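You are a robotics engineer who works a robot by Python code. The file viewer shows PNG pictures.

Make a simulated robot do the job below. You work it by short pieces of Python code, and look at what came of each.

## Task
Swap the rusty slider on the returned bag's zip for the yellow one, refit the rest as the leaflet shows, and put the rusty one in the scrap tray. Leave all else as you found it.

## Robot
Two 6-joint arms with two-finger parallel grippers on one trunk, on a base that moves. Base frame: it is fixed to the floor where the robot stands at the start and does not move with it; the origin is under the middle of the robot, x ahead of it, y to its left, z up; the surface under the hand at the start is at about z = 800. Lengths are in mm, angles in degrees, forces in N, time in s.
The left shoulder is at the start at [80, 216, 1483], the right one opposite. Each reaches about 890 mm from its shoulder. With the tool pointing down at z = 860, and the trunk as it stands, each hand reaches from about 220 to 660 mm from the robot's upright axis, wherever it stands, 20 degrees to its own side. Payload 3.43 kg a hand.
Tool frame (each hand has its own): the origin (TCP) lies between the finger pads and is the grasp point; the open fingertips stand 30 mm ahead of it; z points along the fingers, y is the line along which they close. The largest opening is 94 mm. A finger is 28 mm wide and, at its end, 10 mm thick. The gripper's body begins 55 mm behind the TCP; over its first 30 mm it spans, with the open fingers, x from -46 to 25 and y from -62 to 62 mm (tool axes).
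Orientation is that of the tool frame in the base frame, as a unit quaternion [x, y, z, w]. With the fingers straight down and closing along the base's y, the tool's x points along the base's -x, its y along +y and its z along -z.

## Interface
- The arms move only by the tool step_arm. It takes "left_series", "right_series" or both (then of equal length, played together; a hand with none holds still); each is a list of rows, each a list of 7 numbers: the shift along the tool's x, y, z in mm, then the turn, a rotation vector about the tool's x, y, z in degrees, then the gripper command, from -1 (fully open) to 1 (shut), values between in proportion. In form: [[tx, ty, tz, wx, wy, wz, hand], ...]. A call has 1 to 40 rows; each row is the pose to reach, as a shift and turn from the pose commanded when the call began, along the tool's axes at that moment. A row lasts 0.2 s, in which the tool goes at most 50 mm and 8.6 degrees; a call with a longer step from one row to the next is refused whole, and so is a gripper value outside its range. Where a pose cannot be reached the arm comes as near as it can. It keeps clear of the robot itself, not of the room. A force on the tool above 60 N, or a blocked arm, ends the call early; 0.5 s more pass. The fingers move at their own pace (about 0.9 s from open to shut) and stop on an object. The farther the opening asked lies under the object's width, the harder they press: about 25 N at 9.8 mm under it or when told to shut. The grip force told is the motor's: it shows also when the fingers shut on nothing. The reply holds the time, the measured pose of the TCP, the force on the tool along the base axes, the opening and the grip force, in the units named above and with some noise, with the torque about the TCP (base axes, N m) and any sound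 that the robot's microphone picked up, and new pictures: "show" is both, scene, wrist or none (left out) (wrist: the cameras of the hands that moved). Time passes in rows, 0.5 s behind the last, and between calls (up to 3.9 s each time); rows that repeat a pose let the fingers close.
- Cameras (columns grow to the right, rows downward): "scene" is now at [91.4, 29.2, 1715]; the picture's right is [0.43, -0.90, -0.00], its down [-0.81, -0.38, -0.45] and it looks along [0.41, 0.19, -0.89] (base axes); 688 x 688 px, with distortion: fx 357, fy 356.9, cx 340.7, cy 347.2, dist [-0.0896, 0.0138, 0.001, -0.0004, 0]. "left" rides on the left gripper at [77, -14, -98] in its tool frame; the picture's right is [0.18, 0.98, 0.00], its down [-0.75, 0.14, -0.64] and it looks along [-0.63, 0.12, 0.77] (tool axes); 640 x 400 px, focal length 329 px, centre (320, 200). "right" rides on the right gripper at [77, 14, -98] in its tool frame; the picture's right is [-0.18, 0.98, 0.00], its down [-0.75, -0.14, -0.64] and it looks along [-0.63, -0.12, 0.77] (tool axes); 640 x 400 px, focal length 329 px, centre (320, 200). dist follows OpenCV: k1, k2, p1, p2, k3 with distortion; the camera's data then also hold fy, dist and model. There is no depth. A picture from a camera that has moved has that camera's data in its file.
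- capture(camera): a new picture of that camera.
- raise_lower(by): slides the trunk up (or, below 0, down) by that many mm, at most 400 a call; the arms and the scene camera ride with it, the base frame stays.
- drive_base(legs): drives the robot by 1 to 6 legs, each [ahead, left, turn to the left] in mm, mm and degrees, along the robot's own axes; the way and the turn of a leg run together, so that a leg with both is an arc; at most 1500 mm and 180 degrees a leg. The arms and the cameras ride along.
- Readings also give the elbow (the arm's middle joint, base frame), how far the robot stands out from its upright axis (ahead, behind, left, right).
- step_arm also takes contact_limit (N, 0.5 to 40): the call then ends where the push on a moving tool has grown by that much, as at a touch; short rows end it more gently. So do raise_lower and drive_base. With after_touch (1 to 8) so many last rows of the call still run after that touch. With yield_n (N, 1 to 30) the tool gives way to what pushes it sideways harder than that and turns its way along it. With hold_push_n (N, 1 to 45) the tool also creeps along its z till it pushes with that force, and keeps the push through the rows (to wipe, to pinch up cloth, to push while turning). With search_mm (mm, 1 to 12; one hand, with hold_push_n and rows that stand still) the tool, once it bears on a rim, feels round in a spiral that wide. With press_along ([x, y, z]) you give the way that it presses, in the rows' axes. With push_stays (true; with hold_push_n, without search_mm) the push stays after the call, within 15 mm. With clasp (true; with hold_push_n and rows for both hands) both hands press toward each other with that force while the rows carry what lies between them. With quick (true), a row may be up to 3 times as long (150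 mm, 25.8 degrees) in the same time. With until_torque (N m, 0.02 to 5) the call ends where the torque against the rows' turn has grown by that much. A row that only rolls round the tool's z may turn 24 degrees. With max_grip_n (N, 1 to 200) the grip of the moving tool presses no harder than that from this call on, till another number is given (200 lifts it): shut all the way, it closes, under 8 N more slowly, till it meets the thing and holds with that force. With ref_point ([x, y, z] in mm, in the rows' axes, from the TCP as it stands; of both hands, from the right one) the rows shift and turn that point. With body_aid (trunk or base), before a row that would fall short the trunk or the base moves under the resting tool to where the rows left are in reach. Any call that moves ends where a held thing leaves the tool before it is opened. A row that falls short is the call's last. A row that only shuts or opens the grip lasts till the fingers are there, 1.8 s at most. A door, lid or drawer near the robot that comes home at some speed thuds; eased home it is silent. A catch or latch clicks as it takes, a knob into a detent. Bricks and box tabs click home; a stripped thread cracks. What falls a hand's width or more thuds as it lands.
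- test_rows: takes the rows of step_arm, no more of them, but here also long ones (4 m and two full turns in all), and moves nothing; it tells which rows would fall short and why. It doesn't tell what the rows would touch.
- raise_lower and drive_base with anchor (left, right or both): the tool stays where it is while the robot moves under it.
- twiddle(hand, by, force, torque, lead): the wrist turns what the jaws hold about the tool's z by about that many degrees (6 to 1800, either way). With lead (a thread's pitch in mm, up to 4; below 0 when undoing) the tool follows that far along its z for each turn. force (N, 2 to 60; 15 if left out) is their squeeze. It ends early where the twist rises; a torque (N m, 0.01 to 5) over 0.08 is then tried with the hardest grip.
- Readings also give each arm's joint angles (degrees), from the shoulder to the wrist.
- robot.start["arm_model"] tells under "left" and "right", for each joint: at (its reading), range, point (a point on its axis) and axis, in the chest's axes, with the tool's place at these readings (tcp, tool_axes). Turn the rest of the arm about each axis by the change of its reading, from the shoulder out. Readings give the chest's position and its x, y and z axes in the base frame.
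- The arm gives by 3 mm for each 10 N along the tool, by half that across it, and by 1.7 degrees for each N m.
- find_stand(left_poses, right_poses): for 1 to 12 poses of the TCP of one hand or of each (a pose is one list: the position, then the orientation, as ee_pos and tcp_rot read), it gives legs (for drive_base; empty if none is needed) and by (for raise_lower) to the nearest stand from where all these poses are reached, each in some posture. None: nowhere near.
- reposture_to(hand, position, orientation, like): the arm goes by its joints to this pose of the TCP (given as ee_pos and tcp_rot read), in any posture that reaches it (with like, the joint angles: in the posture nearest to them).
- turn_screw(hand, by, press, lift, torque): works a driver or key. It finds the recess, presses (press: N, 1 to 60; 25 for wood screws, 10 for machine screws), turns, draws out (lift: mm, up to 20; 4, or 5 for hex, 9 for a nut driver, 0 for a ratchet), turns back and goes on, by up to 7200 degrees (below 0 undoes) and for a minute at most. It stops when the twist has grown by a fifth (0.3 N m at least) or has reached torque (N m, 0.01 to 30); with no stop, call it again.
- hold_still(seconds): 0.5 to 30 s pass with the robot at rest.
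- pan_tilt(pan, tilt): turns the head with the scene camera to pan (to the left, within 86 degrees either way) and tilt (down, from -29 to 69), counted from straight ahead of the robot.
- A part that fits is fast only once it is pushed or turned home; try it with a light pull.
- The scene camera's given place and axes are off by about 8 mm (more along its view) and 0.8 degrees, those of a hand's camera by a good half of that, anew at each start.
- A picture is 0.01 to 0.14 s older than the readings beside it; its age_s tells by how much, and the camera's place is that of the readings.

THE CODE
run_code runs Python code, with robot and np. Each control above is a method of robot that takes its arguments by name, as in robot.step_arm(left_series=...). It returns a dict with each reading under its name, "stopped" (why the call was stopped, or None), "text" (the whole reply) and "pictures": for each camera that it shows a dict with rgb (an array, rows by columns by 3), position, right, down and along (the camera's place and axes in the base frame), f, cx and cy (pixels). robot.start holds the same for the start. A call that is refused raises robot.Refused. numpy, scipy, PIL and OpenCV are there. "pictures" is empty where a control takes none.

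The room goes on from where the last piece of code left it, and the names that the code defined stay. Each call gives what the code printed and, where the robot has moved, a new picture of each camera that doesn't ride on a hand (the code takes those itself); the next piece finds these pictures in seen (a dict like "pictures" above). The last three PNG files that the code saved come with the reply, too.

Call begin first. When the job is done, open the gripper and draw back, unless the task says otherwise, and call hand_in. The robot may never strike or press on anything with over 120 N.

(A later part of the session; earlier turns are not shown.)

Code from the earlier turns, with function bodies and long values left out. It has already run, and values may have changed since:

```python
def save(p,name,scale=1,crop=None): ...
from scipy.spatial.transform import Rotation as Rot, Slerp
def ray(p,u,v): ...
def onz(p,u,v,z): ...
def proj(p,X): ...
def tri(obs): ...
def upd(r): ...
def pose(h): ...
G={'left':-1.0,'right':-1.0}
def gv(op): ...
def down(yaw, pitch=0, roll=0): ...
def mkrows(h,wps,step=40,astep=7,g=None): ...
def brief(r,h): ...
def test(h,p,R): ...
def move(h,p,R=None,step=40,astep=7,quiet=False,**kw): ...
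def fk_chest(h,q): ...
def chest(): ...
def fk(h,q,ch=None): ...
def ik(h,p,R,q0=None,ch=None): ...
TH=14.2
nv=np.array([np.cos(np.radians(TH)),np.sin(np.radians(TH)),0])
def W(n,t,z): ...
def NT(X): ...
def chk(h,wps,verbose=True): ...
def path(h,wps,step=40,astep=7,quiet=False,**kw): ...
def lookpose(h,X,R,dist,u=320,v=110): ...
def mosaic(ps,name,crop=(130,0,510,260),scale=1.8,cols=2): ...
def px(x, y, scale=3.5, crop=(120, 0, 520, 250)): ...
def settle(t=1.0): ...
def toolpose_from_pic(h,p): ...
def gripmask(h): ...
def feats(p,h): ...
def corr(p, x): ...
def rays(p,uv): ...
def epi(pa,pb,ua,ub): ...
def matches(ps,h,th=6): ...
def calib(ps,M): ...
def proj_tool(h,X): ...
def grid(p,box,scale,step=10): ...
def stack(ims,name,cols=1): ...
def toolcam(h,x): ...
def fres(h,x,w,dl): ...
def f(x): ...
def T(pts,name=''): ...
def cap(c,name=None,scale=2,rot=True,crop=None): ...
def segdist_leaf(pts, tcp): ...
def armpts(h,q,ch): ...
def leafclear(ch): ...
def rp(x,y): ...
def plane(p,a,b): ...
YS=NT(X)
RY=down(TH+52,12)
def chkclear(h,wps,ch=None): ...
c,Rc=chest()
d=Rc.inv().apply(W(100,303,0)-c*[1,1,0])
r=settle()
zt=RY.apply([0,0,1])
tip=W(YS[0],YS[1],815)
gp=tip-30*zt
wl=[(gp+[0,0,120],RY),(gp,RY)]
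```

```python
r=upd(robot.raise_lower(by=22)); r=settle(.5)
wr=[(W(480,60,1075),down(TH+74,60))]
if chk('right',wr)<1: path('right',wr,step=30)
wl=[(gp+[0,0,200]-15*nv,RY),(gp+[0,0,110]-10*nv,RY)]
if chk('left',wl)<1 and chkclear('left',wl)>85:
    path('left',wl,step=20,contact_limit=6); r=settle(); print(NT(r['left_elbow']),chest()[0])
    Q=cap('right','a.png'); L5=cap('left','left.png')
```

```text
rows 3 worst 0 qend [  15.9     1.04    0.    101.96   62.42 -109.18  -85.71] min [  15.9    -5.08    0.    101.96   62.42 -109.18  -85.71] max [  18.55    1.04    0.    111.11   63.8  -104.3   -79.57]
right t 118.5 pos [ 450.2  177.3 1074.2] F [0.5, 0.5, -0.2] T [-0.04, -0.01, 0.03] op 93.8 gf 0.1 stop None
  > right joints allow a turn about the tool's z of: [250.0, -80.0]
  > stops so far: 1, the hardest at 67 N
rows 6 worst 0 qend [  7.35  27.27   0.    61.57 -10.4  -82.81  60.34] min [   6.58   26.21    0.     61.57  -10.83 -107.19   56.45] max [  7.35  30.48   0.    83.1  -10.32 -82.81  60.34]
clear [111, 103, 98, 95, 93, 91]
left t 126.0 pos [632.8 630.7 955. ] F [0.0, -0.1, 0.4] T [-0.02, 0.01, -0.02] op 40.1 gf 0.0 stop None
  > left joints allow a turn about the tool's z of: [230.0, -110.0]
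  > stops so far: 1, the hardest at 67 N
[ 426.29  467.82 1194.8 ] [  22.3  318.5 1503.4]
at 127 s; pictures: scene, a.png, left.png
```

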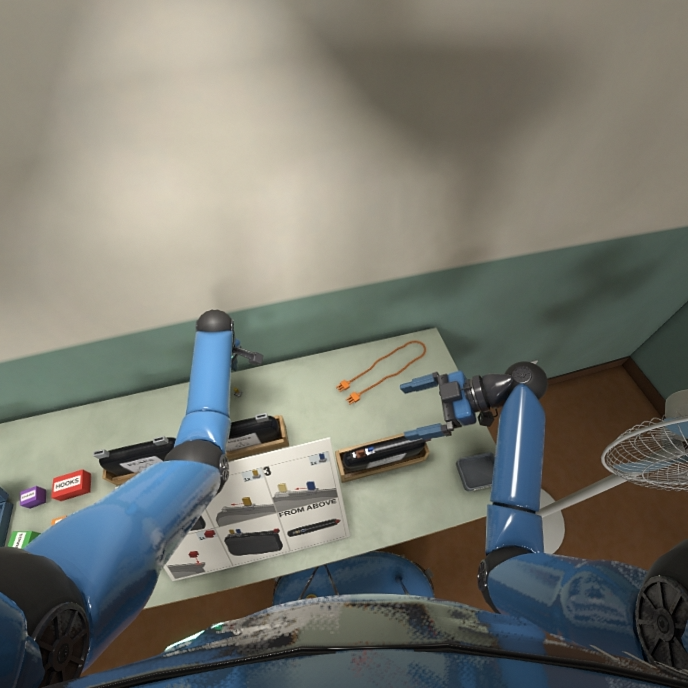

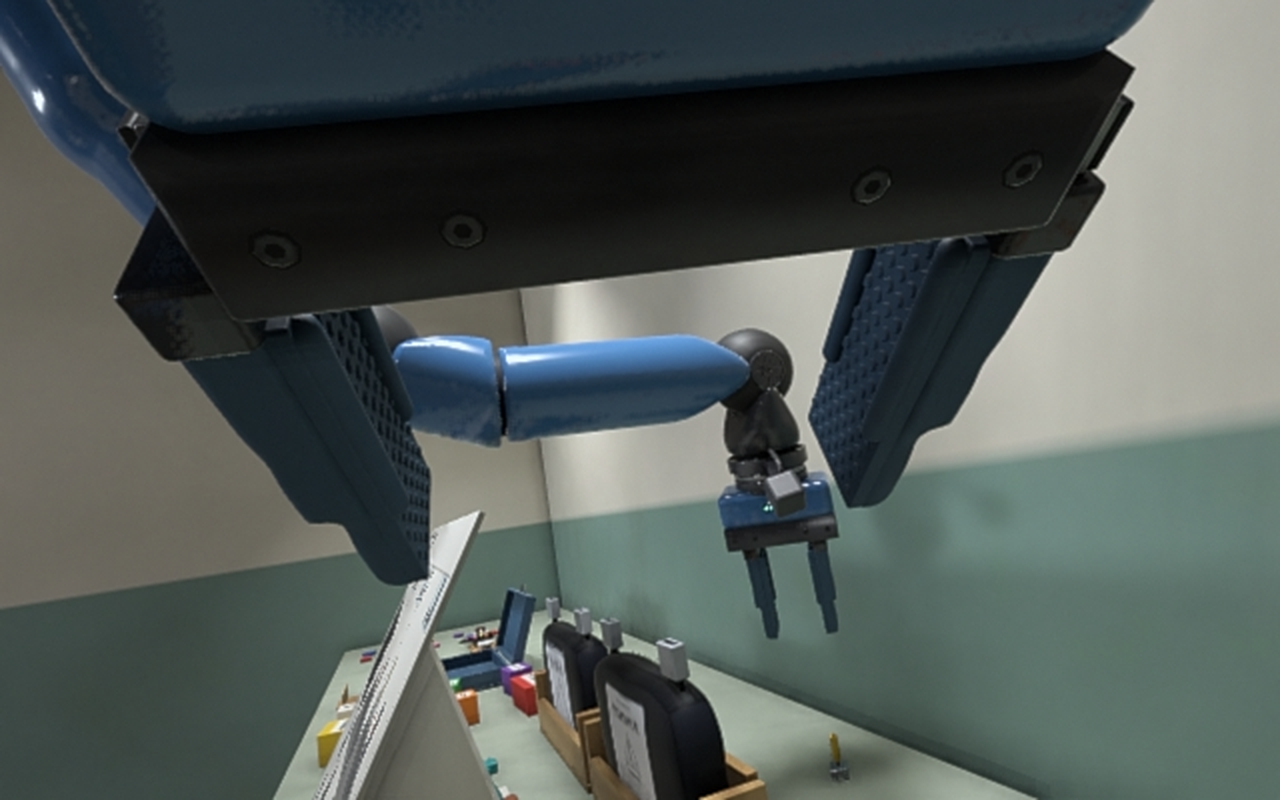

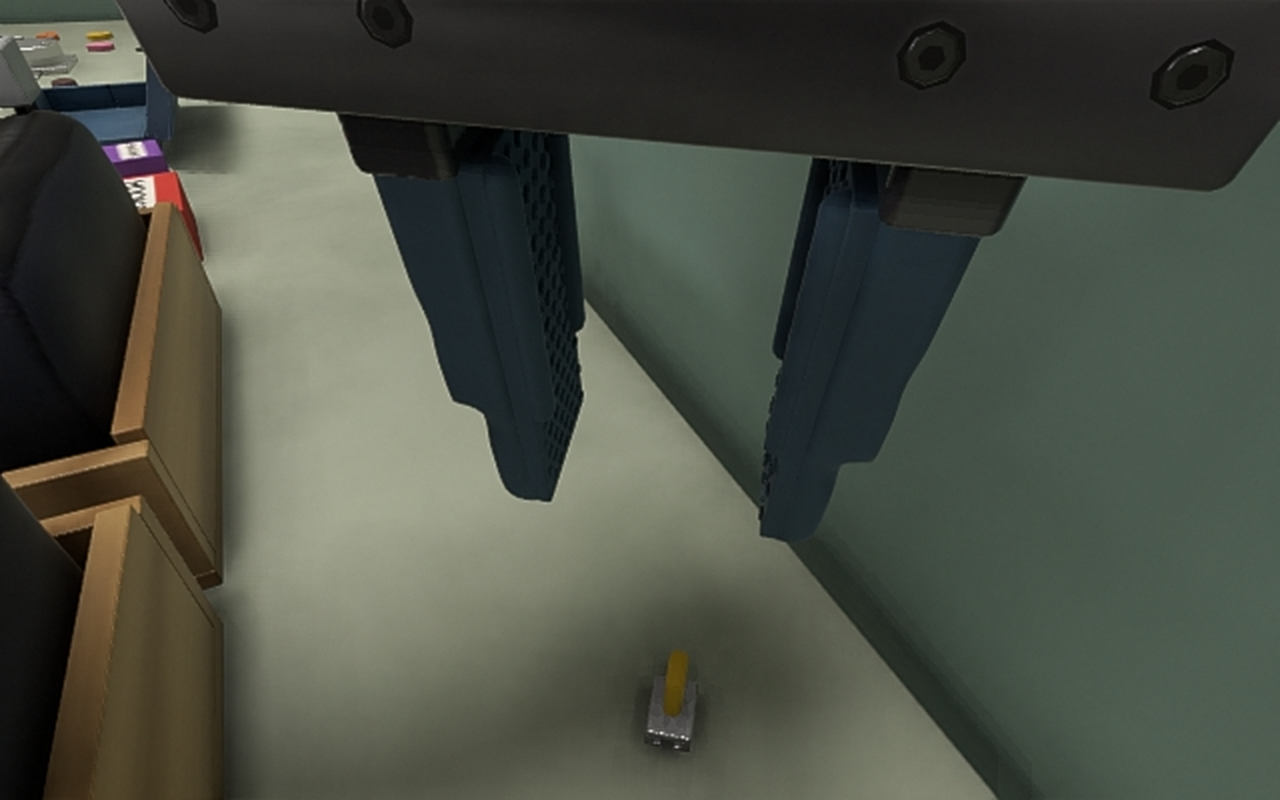

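```python
wl=[(gp+[0,0,42],RY)]
if chk('left',wl)<1 and chkclear('left',wl)>85:
    path('left',wl,step=15,contact_limit=6); r=settle(); print(NT(r['left_elbow']),chest()[0],r['left_joint angles'])
    Q=cap('right','a.png'); L6=cap('left','left.png')
def zoom(p,X,rad=30,scale=11,marks=()):
    from PIL import ImageDraw
    u,v=proj(p,X); box=(int(u)-rad,int(v)-rad,int(u)+rad,int(v)+rad); im=grid(p,box,scale,5 if rad<=40 else 10); d=ImageDraw.Draw(im)
    for m in marks:
        a,b=(proj(p,m)-box[:2])*scale; d.ellipse([a-3,b-3,a+3,b+3],outline=(255,0,0))
    return im
stack([zoom(L5,W(*YS[:2],820),40,9,[W(*YS)]),zoom(L6,W(*YS[:2],820),40,9,[W(*YS)])],'b.png',2)
```

```text
rows 2 worst 0 qend [  7.48  35.35   0.    34.8  -11.44 -64.44  63.87] min [  7.4   29.76   0.    34.8  -11.44 -75.07  61.66] max [  7.48  35.35   0.    51.26 -10.63 -64.44  63.87]
clear [93, 111]
left t 130.4 pos [643.  637.4 887.1] F [0.6, -0.5, -0.3] T [-0.01, 0.0, 0.02] op 40.1 gf 0.0 stop None
  > left joints allow a turn about the tool's z of: [230.0, -100.0]
  > stops so far: 1, the hardest at 67 N
[ 468.93  461.88 1222.3 ] [  22.4  318.5 1503.4] [7.7, 34.9, 0.0, 35.9, -11.3, -65.2, 63.8]
at 131 s; pictures: scene, a.png, left.png, b.png
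```

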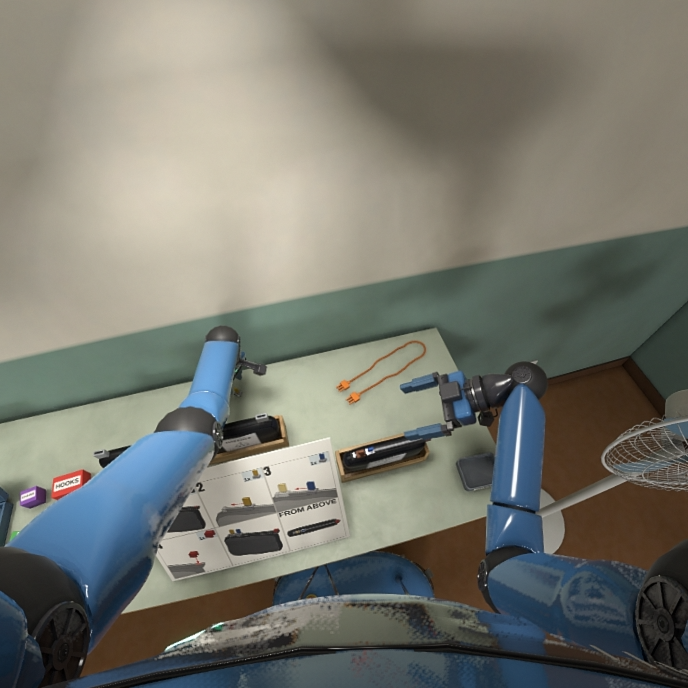

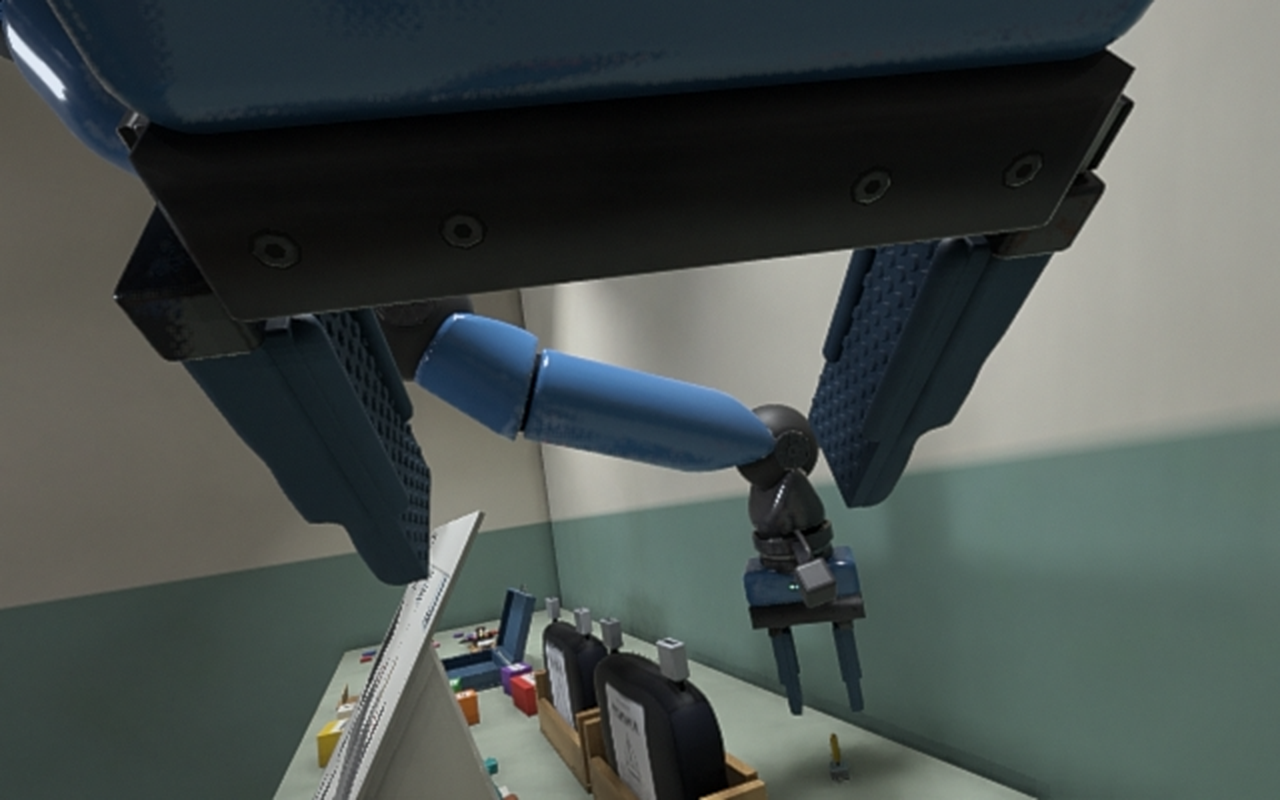

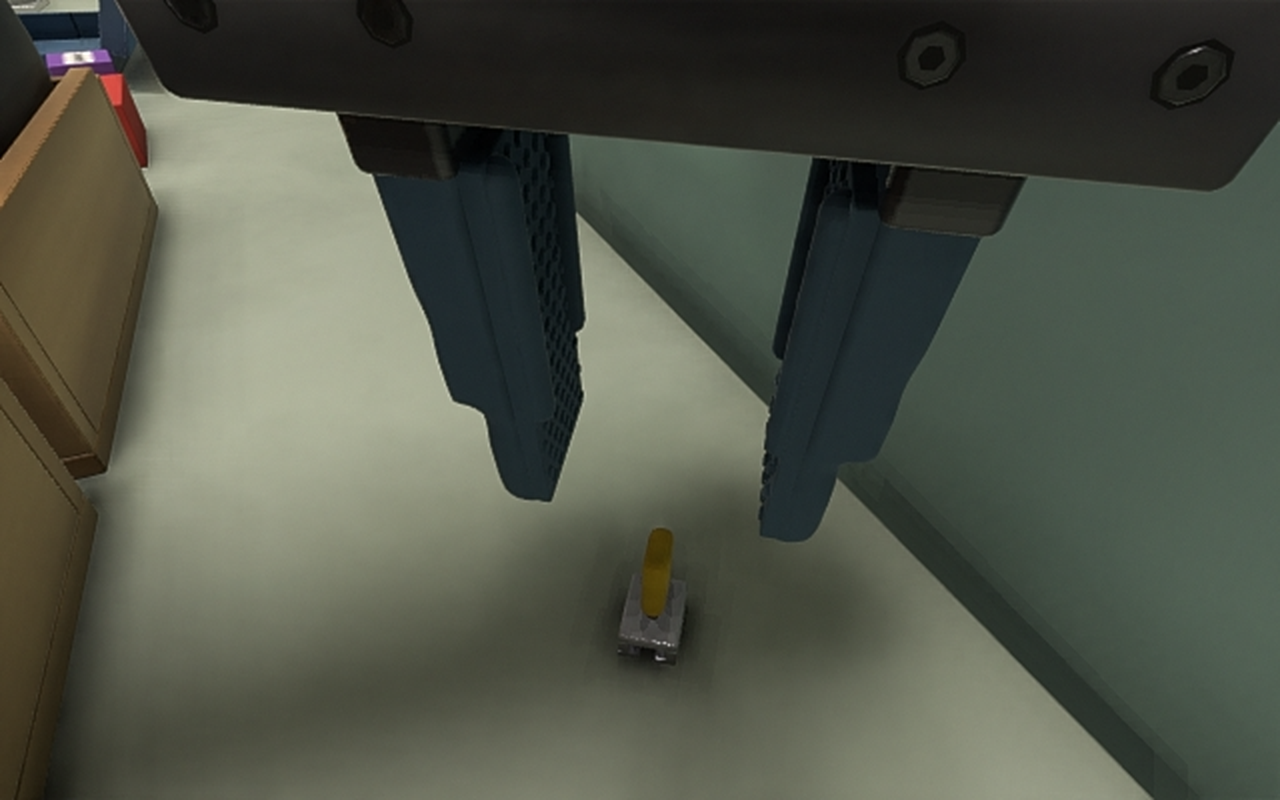

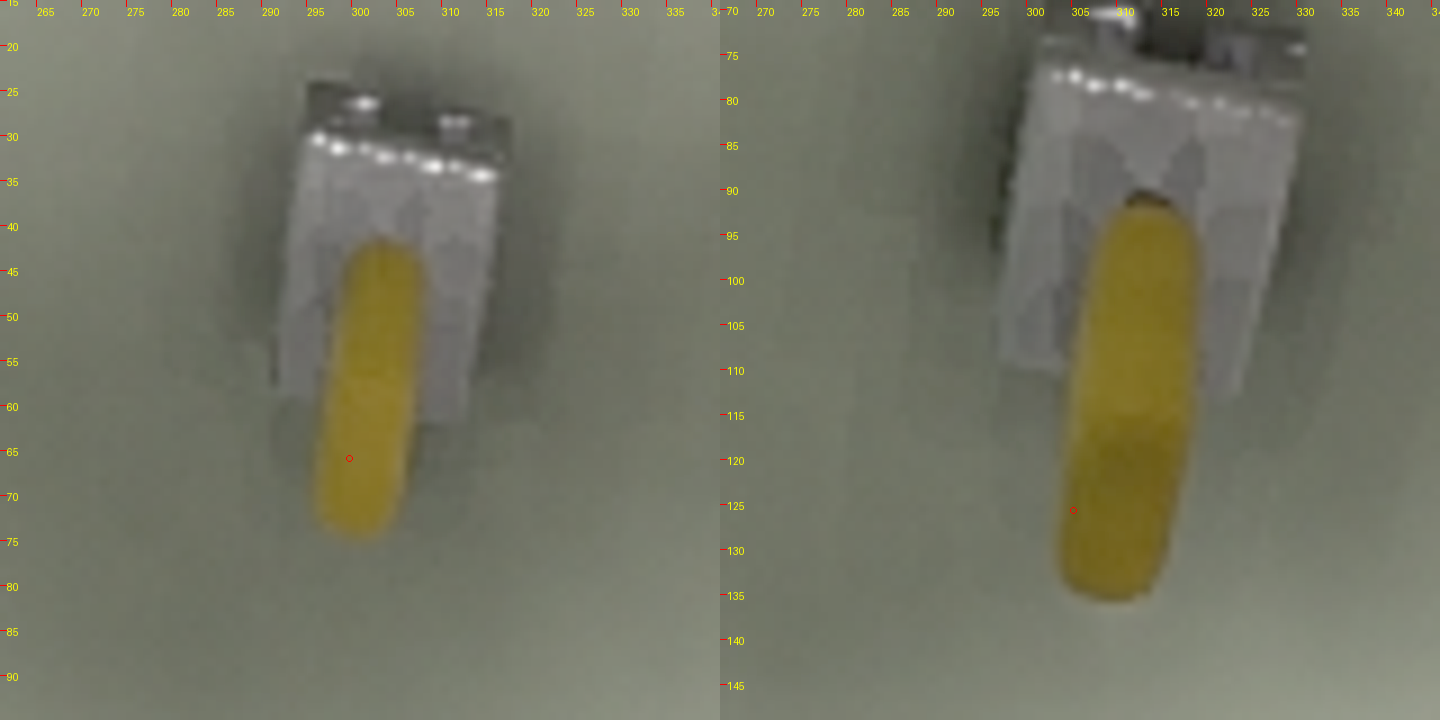

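```python
c5=[(294.2,29.7),(316.8,34.5),(312.5,62),(291.3,58.8)]
c6=[(301.3,76.3),(330.8,82.3),(323.5,113.3),(296.5,109)]
C=[]
for a,b in zip(c5,c6):
    X,e=tri([(L5,*a),(L6,*b)]);print(NT(X),e)
C=np.array([NT(onz(L6,*b,807.5)) for b in c6]); print(C,C.mean(0))
ax=C[2]+C[3]-C[0]-C[1]; print('heading',np.degrees(np.arctan2(ax[1],ax[0])),np.linalg.norm(ax)/2,np.linalg.norm(C[1]-C[0]),np.linalg.norm(C[2]-C[3]))
print('tab top',NT(onz(L6,310.3,126,833)), NT(tri([(L6,310.3,126),(L5,301.3,66),(Q,*rp(835,736))])[0]))
p,R=pose('left'); print('tip',NT(p+30*R.apply([0,0,1])),R.as_euler('ZYX',degrees=True))
```

```text
[781.15 448.69 812.26] [array([ 1.3, -0.3]), array([-1.7,  0.4])]
[769.4  456.71 814.26] [array([ 1.2, -0.5]), array([-1.6,  0.7])]
[781.16 472.3  812.31] [array([ 1.1, -0.3]), array([-1.4,  0.4])]
[793.65 465.1  809.9 ] [array([ 1.2, -0.2]), array([-1.5,  0.2])]
[[782.03 451.23 807.5 ]
 [770.45 460.51 807.5 ]
 [782.09 475.57 807.5 ]
 [793.89 466.77 807.5 ]] [782.12 463.52 807.5 ]
heading 52.498823668989715 19.28977079630457 14.839895023306669 14.714233669818787
tab top [781.63 462.45 833.  ] [784.57 463.77 829.05]
tip [783.53 465.12 857.85] [-113.4    11.91  179.85]
at 131 s; pictures: none, as the robot has not moved
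```

```python
G['left']=gv(26)
p,R=pose('left')
move('left',p+W(-1.4,-1.9,0),None)
r=upd(robot.raise_lower(by=-41,contact_limit=4)); brief(r,'left'); r=settle()
p,R=pose('left'); print('tip',NT(p+30*R.apply([0,0,1])))
Q=cap('right','a.png'); L7=cap('left','left.png',scale=4,crop=(170,60,470,250))
```

```text
left t 132.1 pos [644.  636.2 886.5] F [-0.1, 0.3, 0.6] T [-0.01, 0.02, 0.02] op 26.1 gf 0.1 stop None
  > left joints allow a turn about the tool's z of: [230.0, -100.0]
  > stops so far: 1, the hardest at 67 N
left t 135.3 pos [642.4 634.5 846.1] F [0.2, -0.5, -0.1] T [0.01, -0.01, -0.01] op 26.1 gf 0.0 stop None
  > stops so far: 1, the hardest at 67 N
tip [782.04 462.5  816.65]
at 136 s; pictures: scene, a.png, left.png
```

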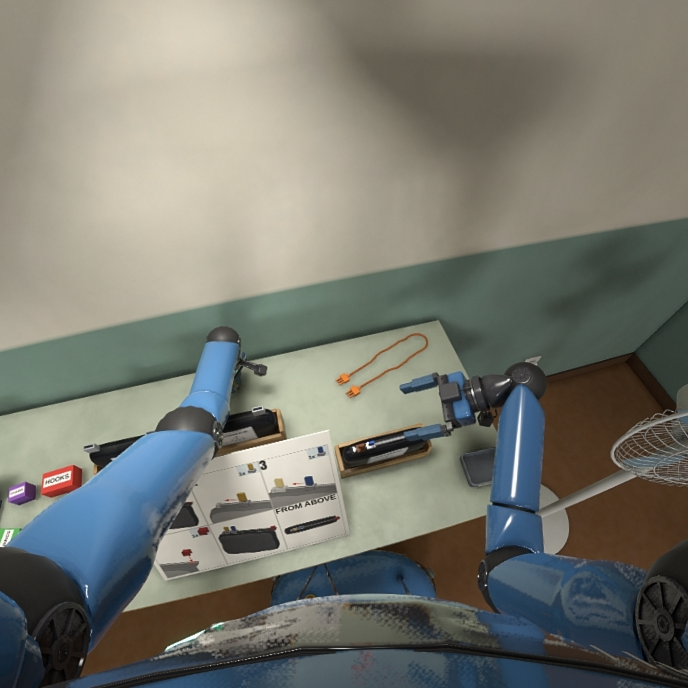

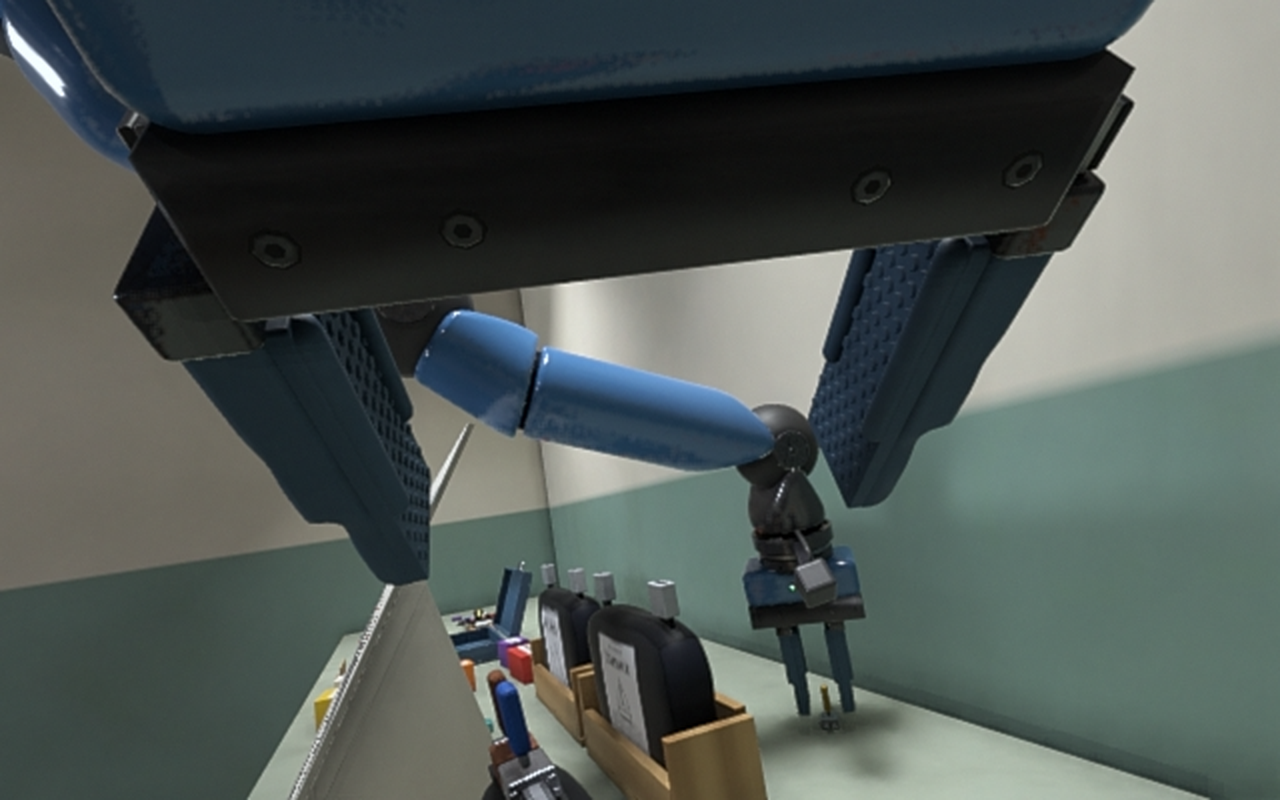

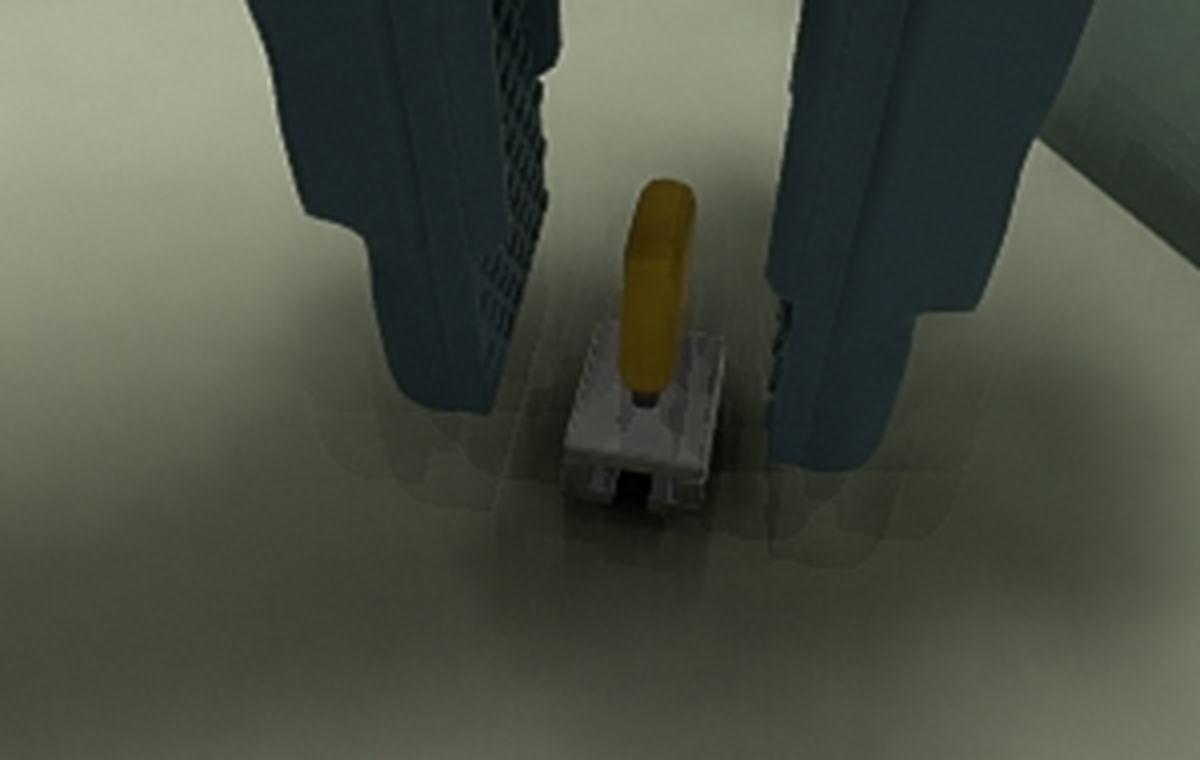

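```python
def grip(h,g,n=3,**kw):
    G[h]=g; r=upd(robot.step_arm(**{h+'_series':[[0,0,0,0,0,0,g]]*n},**kw)); brief(r,h); return r
grip('left',gv(10),2)
grip('left',1,4,max_grip_n=18)
YG=pose('left'); print(NT(YG[0]))
L8=cap('left','a.png',scale=4,crop=(170,60,470,250))
r=upd(robot.raise_lower(by=41)); brief(r,'left'); r=settle(.5)
L9=cap('left','left.png',scale=4,crop=(170,60,470,250))
```

```text
left t 137.3 pos [642.5 634.5 845.6] F [0.1, 0.0, 0.6] T [0.02, 0.01, 0.0] op 10.1 gf 0.0 stop None
  > left joints allow a turn about the tool's z of: [230.0, -100.0]
  > stops so far: 1, the hardest at 67 N
left t 138.9 pos [642.2 634.5 846.3] F [-1.3, 0.2, 1.0] T [0.0, 0.01, 0.02] op 5.3 gf 15.8 stop None
  > left joints allow a turn about the tool's z of: [230.0, -100.0]
  > stops so far: 1, the hardest at 67 N
[778.23 457.58 846.3 ]
left t 140.1 pos [643.2 635.5 886.3] F [-0.4, 0.8, 0.0] T [0.02, 0.0, 0.04] op 5.3 gf 15.5 stop None
  > stops so far: 1, the hardest at 67 N
at 141 s; pictures: scene, a.png, left.png
```

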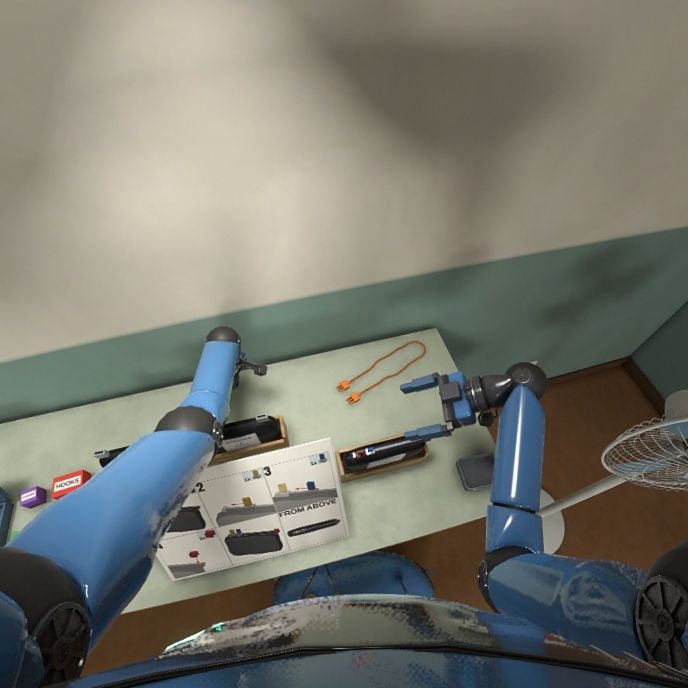

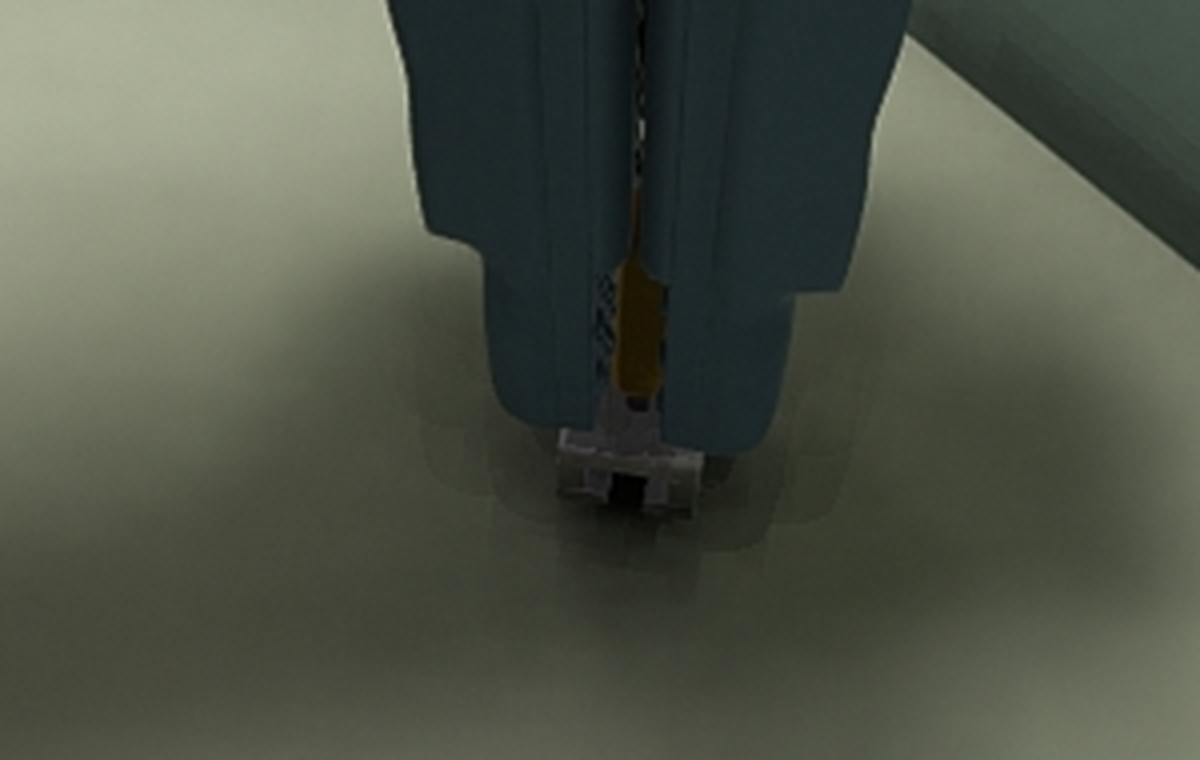

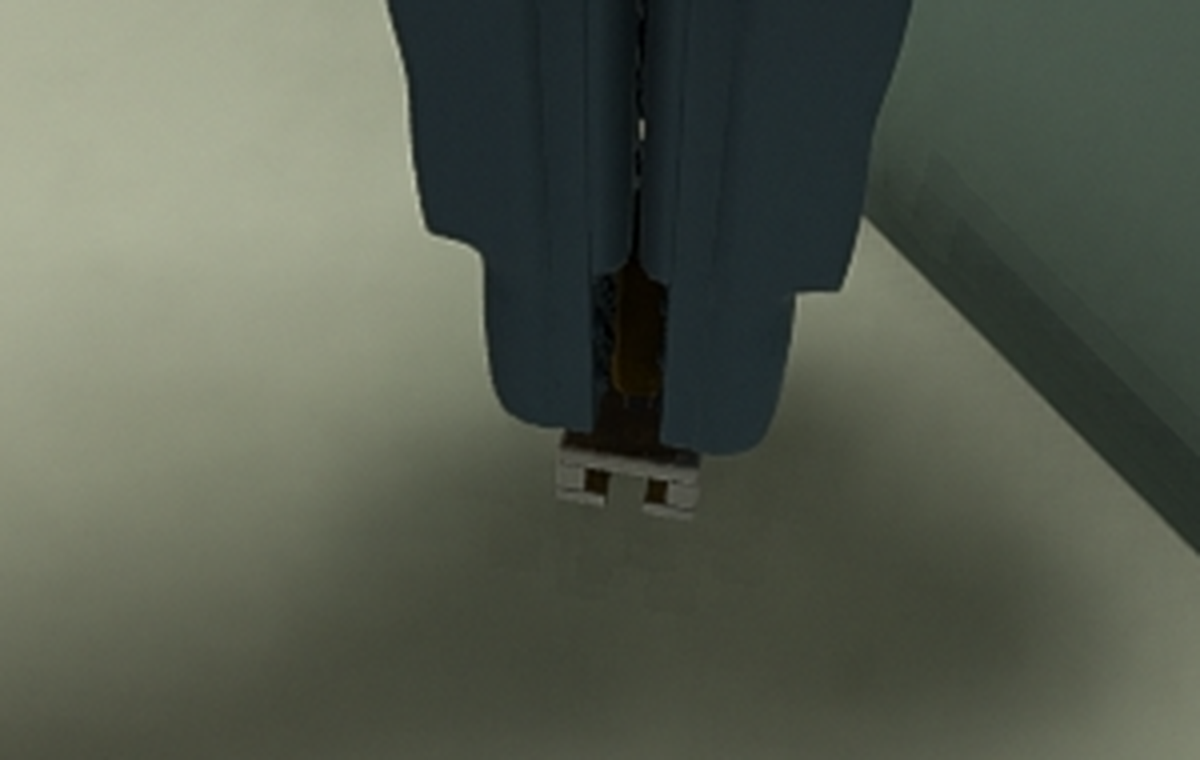

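```python
wl=[(gp+[0,0,110]-5*nv,RY),(gp+[0,0,200]-5*nv,RY),(W(778,450,1135),RY)]
if chk('left',wl)<1 and chkclear('left',wl)>85:
    path('left',wl,step=20); r=settle(.5)
    c,Rc=chest()
    wr=[(W(450,20,1120),down(TH+10,40))]
    if chk('right',wr)<1: path('right',wr,step=30)
    d=Rc.inv().apply(W(-35,303,0)-c*[1,1,0])
    r=upd(robot.drive_base(legs=[[float(d[0]),float(d[1]),0]],contact_limit=8)); print(r['stopped'])
    r=settle(.5); print(NT(chest()[0]),NT(r['left_ee_pos']),NT(r['left_elbow']),NT(r['right_ee_pos']),r['left_opening'])
```

```text
rows 8 worst 0 qend [   6.76   32.81    0.     85.26  -11.19 -111.68   55.43] min [   6.76   27.81    0.     49.82  -11.19 -111.68   55.43] max [  7.55  32.81   0.    85.26 -10.32 -74.68  61.9 ]
clear [96, 94, 96, 99, 101, 105, 112, 122]
left t 143.7 pos [ 643.4  624.8 1136.4] F [0.2, -0.3, -0.5] T [0.01, -0.03, -0.03] op 5.3 gf 15.7 stop None
  > left joints allow a turn about the tool's z of: [220.0, -110.0]
  > stops so far: 1, the hardest at 67 N
rows 10 worst 0 qend [  6.24 -18.34   0.   138.89  19.51 -85.16 -26.57] min [   6.24  -18.34    0.    107.04   19.51 -105.99  -80.92] max [ 17.51  -1.97   0.   138.89  60.45 -85.16 -26.57]
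right t 146.6 pos [ 432.8  129.9 1122. ] F [-0.2, -1.0, -0.9] T [-0.05, 0.05, -0.01] op 93.8 gf 0.0 stop None
  > right joints allow a turn about the tool's z of: [190.0, -140.0]
  > stops so far: 1, the hardest at 67 N
None
[ -36.8   303.81 1503.7 ] [ 641.53  447.71 1135.7 ] [ 320.96  460.85 1223.4 ] [ 315.19   20.61 1122.3 ] 5.3
at 150 s; pictures: scene
```

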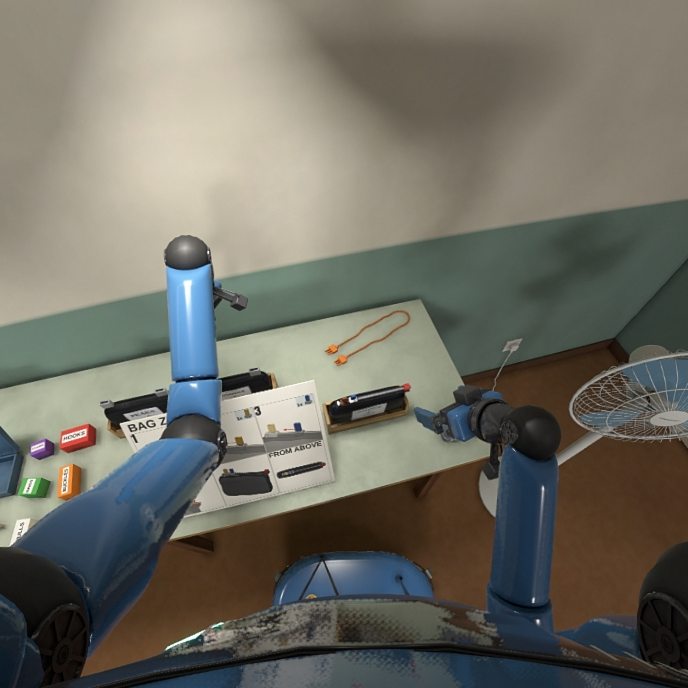

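```python
c,Rc=chest(); hd=Rc.as_euler('ZYX',degrees=True)[0]
Rn=Rot.from_euler('z',13.5,degrees=True)
d=Rn.inv().apply(W(-40,80,0)-c*[1,1,0]); print(d,hd)
r=upd(robot.drive_base(legs=[[0,0,float(13.5-hd)],[float(d[0]),float(d[1]),0]],contact_limit=8)); print(r['stopped'])
r=settle(.5); print(r['robot x, y, heading'],NT(chest()[0]),NT(r['left_ee_pos']),NT(r['left_elbow']),NT(r['right_ee_pos']),r['left_opening'])
```

```text
[  -0.47 -223.83    0.  ] -0.7219602330651437
None
[-56.6, 81.2, 14.2] [ -35.64   90.3  1504.  ] [ 581.04  404.32 1137.  ] [ 269.16  336.04 1218.5 ] [ 375.47  -93.36 1122.9 ] 5.3
at 158 s; pictures: scene
```

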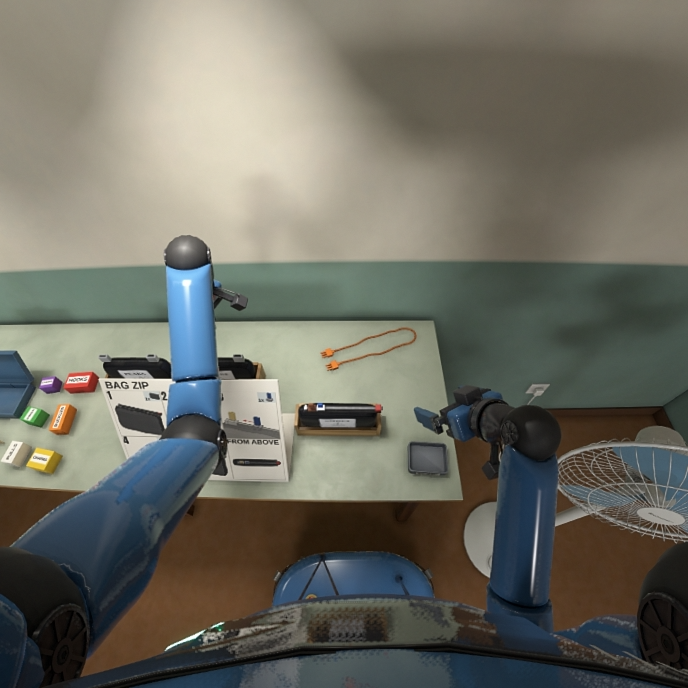

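```python
LA=np.array([300,800.]);LB=np.array([478,1070.])
def leafd(x):
    v=np.array([x[0],x[2]])-LA; u=LB-LA; s=np.clip(v@u/(u@u),0,1); d=np.linalg.norm(v-s*u)
    return np.hypot(d,max(0,232-x[1],x[1]-670))
def clearance(h,q,p,R):
    ch=armpts(h,q,chest())[:-1]; a=min(leafd(x+(y-x)*s) for x,y in zip(ch[:-1],ch[1:]) for s in np.linspace(0,1,12))-55
    sy=-1 if h=='left' else 1
    tp=[(x,y,z) for x in(-46,25) for y in (-62,62) for z in(-55,-110)]+[(0,0,47),(14,57,30),(14,-57,30),(-14,57,30),(-14,-57,30)]
    b=min(leafd(NT(p+R.apply(x))) for x in tp); c=leafd(NT(p+R.apply([82,14*sy,-105])))-28
    d=min(leafd(NT(p+R.apply([0,0,z])))-45 for z in (-130,-170,-205))
    return round(a),round(min(b,c,d))
def chk2(h,wps):
    p0,R0=pose(h); q=None; out=[]; worst=0
    for w in mkrows(h,wps,25,6):
        p,R=p0+R0.apply(w[:3]),R0*Rot.from_rotvec(w[3:6],degrees=True)
        q,e=ik(h,p,R,q); out.append(clearance(h,q,p,R)); worst=max(worst,e)
    out=np.array(out); print(h,'ik',worst,'qend',q,'leaf clearance arm/hand',out.min(0),'at',out.argmin(0),'of',len(out))
    return worst<1 and out.min()>12
wr=[(W(480,-120,1080),down(TH+40,30))]
if chk2('right',wr): path('right',wr,step=30)
wl=[(W(620,380,1150),down(TH+10,12)),(W(610,130,1130),down(TH-20,12)),(W(540,90,1080),down(TH-50,12))]
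if chk2('left',wl): path('left',wl,step=25,astep=6)
RP=down(TH-90,12)
wl=[(W(420,50,1040),down(TH-75,12)),(W(365,25,930),RP)]
if chk2('left',wl): path('left',wl,step=25,astep=6)
settle(.5); L9=cap('left','left.png')
```

```text
right ik 0 qend [  9.61   4.16   0.   113.    22.52 -96.16 -42.97] leaf clearance arm/hand [402 280] at [4 0] of 5
right t 159.4 pos [ 495.4    2.1 1079.4] F [0.0, 0.0, 0.1] T [0.02, -0.01, 0.0] op 93.8 gf 0.1 stop None
  > right joints allow a turn about the tool's z of: [210.0, -130.0]
  > stops so far: 1, the hardest at 67 N
left ik 0 qend [ -21.37   26.47    0.     85.48    5.83 -101.32  -26.94] leaf clearance arm/hand [136  65] at [25  0] of 26
left t 165.1 pos [ 502.7  220.6 1080.4] F [1.2, 0.5, 0.3] T [-0.01, 0.01, -0.01] op 5.3 gf 15.4 stop None
  > left joints allow a turn about the tool's z of: [140.0, -200.0]
  > stops so far: 1, the hardest at 67 N
left ik 0 qend [-36.58   7.     0.    86.31   9.65 -86.17 -53.45] leaf clearance arm/hand [138  91] at [0 0] of 12
left t 168.0 pos [347.5 113.6 928.6] F [1.0, 0.9, -0.1] T [0.02, -0.02, -0.01] op 5.3 gf 15.4 stop None
  > left joints allow a turn about the tool's z of: [120.0, -220.0]
  > stops so far: 1, the hardest at 67 N
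at 168 s; pictures: scene, left.png
```

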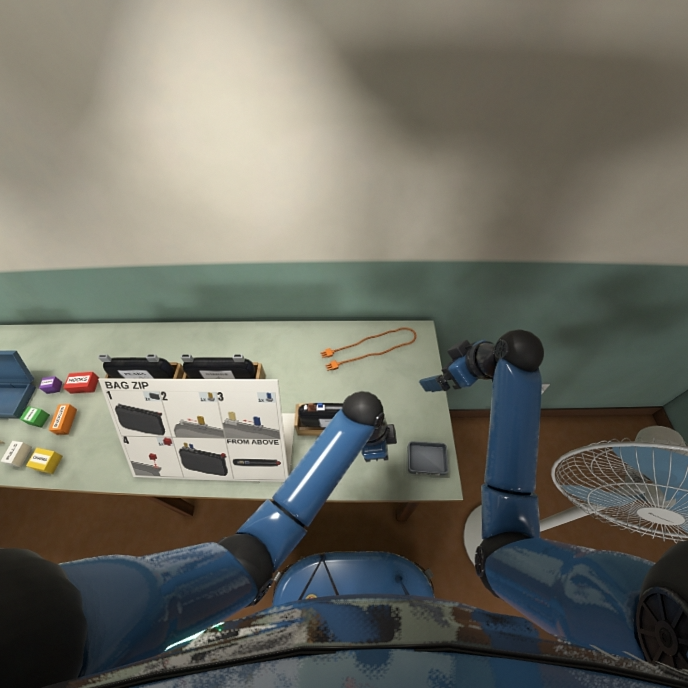

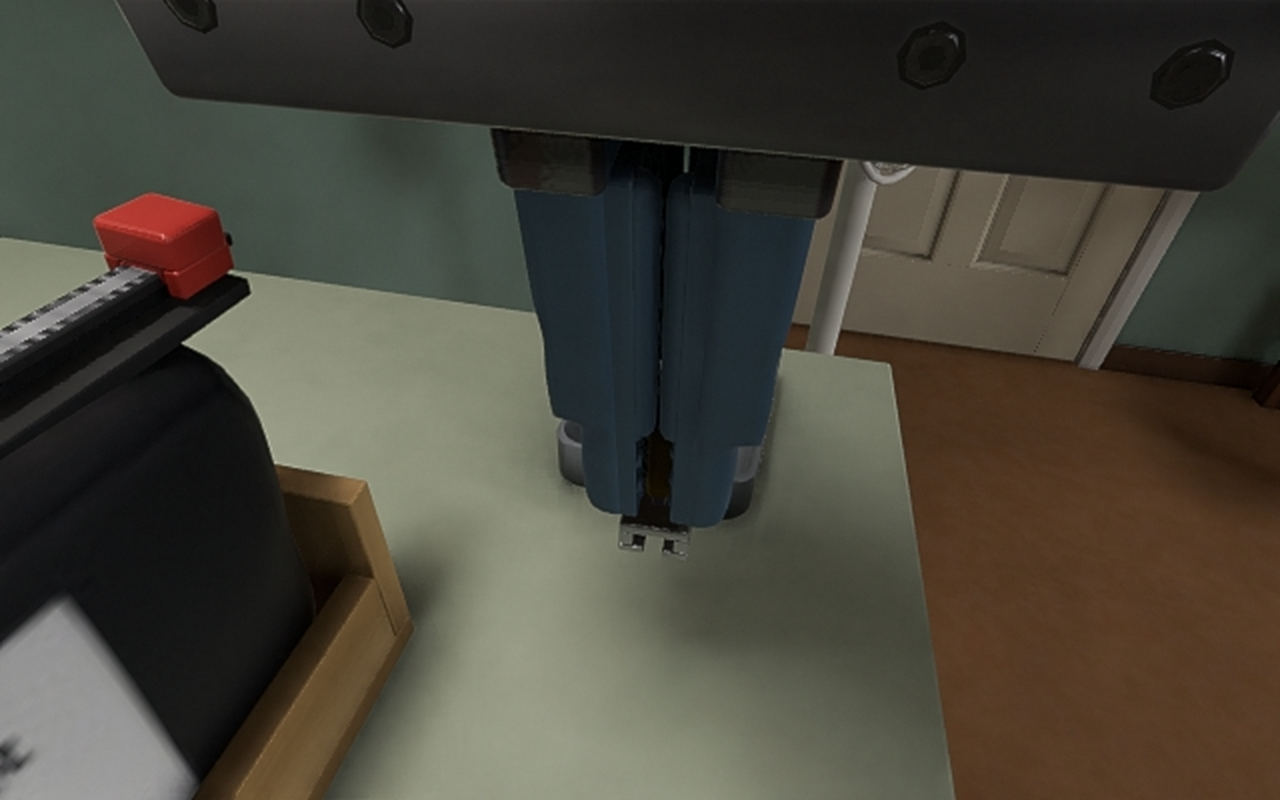

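```python
wl=[(W(350,25,900),RP),(W(350,25,854),RP)]
if chk2('left',wl): path('left',wl,step=15)
settle(.5)
p,R=pose('left')
r=move('left',[p[0],p[1],843],None,step=1,contact_limit=2)
r=settle(.5); print(r['left_mean force'],NT(r['left_ee_pos']))
L9=cap('left','left.png',scale=4,crop=(170,60,470,250))
```

```text
left ik 0 qend [-37.92   7.27   0.    72.11   9.93 -72.2  -54.51] leaf clearance arm/hand [135  87] at [3 3] of 4
left t 170.3 pos [334.  110.5 852.5] F [-0.5, -0.6, 0.1] T [0.0, 0.03, 0.0] op 5.3 gf 15.5 stop None
  > left joints allow a turn about the tool's z of: [110.0, -220.0]
  > stops so far: 1, the hardest at 67 N
left t 173.2 pos [332.5 110.5 847.3] F [0.6, -0.8, 0.7] T [0.01, 0.02, -0.01] op 5.3 gf 15.6 stop stopped in row 9 (left hand): the force on the tool changed by as much as was asked; the commanded pose now lies on the row's line, as far along as the tool got
  > left joints allow a turn about the tool's z of: [110.0, -220.0]
  > stops so far: 1, the hardest at 67 N
  > stopped in row 9 (left hand): the force on the tool changed by as much as was asked; the commanded pose now lies on the row's line, as far along as the tool got
[-0.18, 0.01, 0.85] [350.27  23.91 845.2 ]
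at 174 s; pictures: scene, left.png
```

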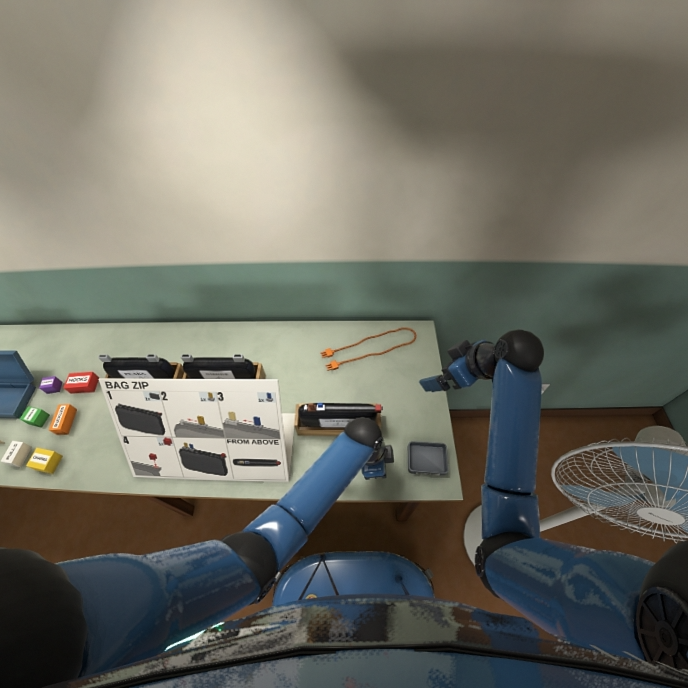

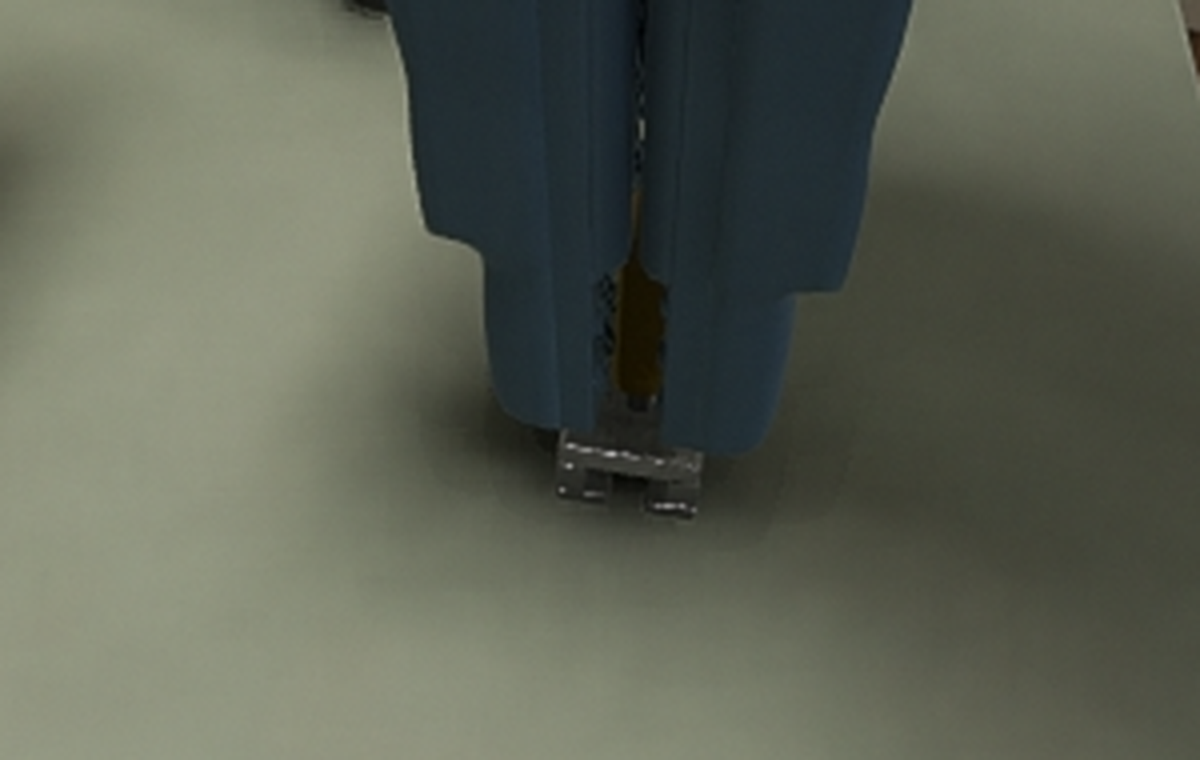

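```python
p,R=pose('left'); YP=NT(p+30*R.apply([0,0,1])); print(YP)
grip('left',gv(24),4)
move('left',p+[0,0,60],None,step=10)
settle(1)
xs=[NT(upd(robot.hold_still(seconds=.5))['left_ee_pos']) for i in range(5)]; print(np.array(xs))
L10=cap('left','left.png')
```

```text
[350.27  17.7  815.85]
left t 175.0 pos [333.9 109.1 844.9] F [-0.1, 0.0, 0.4] T [-0.03, -0.04, -0.03] op 24.2 gf 0.2 stop None
  > left joints allow a turn about the tool's z of: [110.0, -220.0]
  > stops so far: 1, the hardest at 67 N
left t 176.8 pos [334.  109.9 906.1] F [-0.5, -0.7, 0.0] T [0.0, 0.02, 0.01] op 24.2 gf 0.0 stop None
  > left joints allow a turn about the tool's z of: [120.0, -220.0]
  > stops so far: 1, the hardest at 67 N
[[350.66  24.63 905.8 ]
 [350.66  24.63 905.7 ]
 [350.66  24.63 905.7 ]
 [350.66  24.63 905.7 ]
 [350.66  24.63 905.7 ]]
at 180 s; pictures: scene, left.png
```

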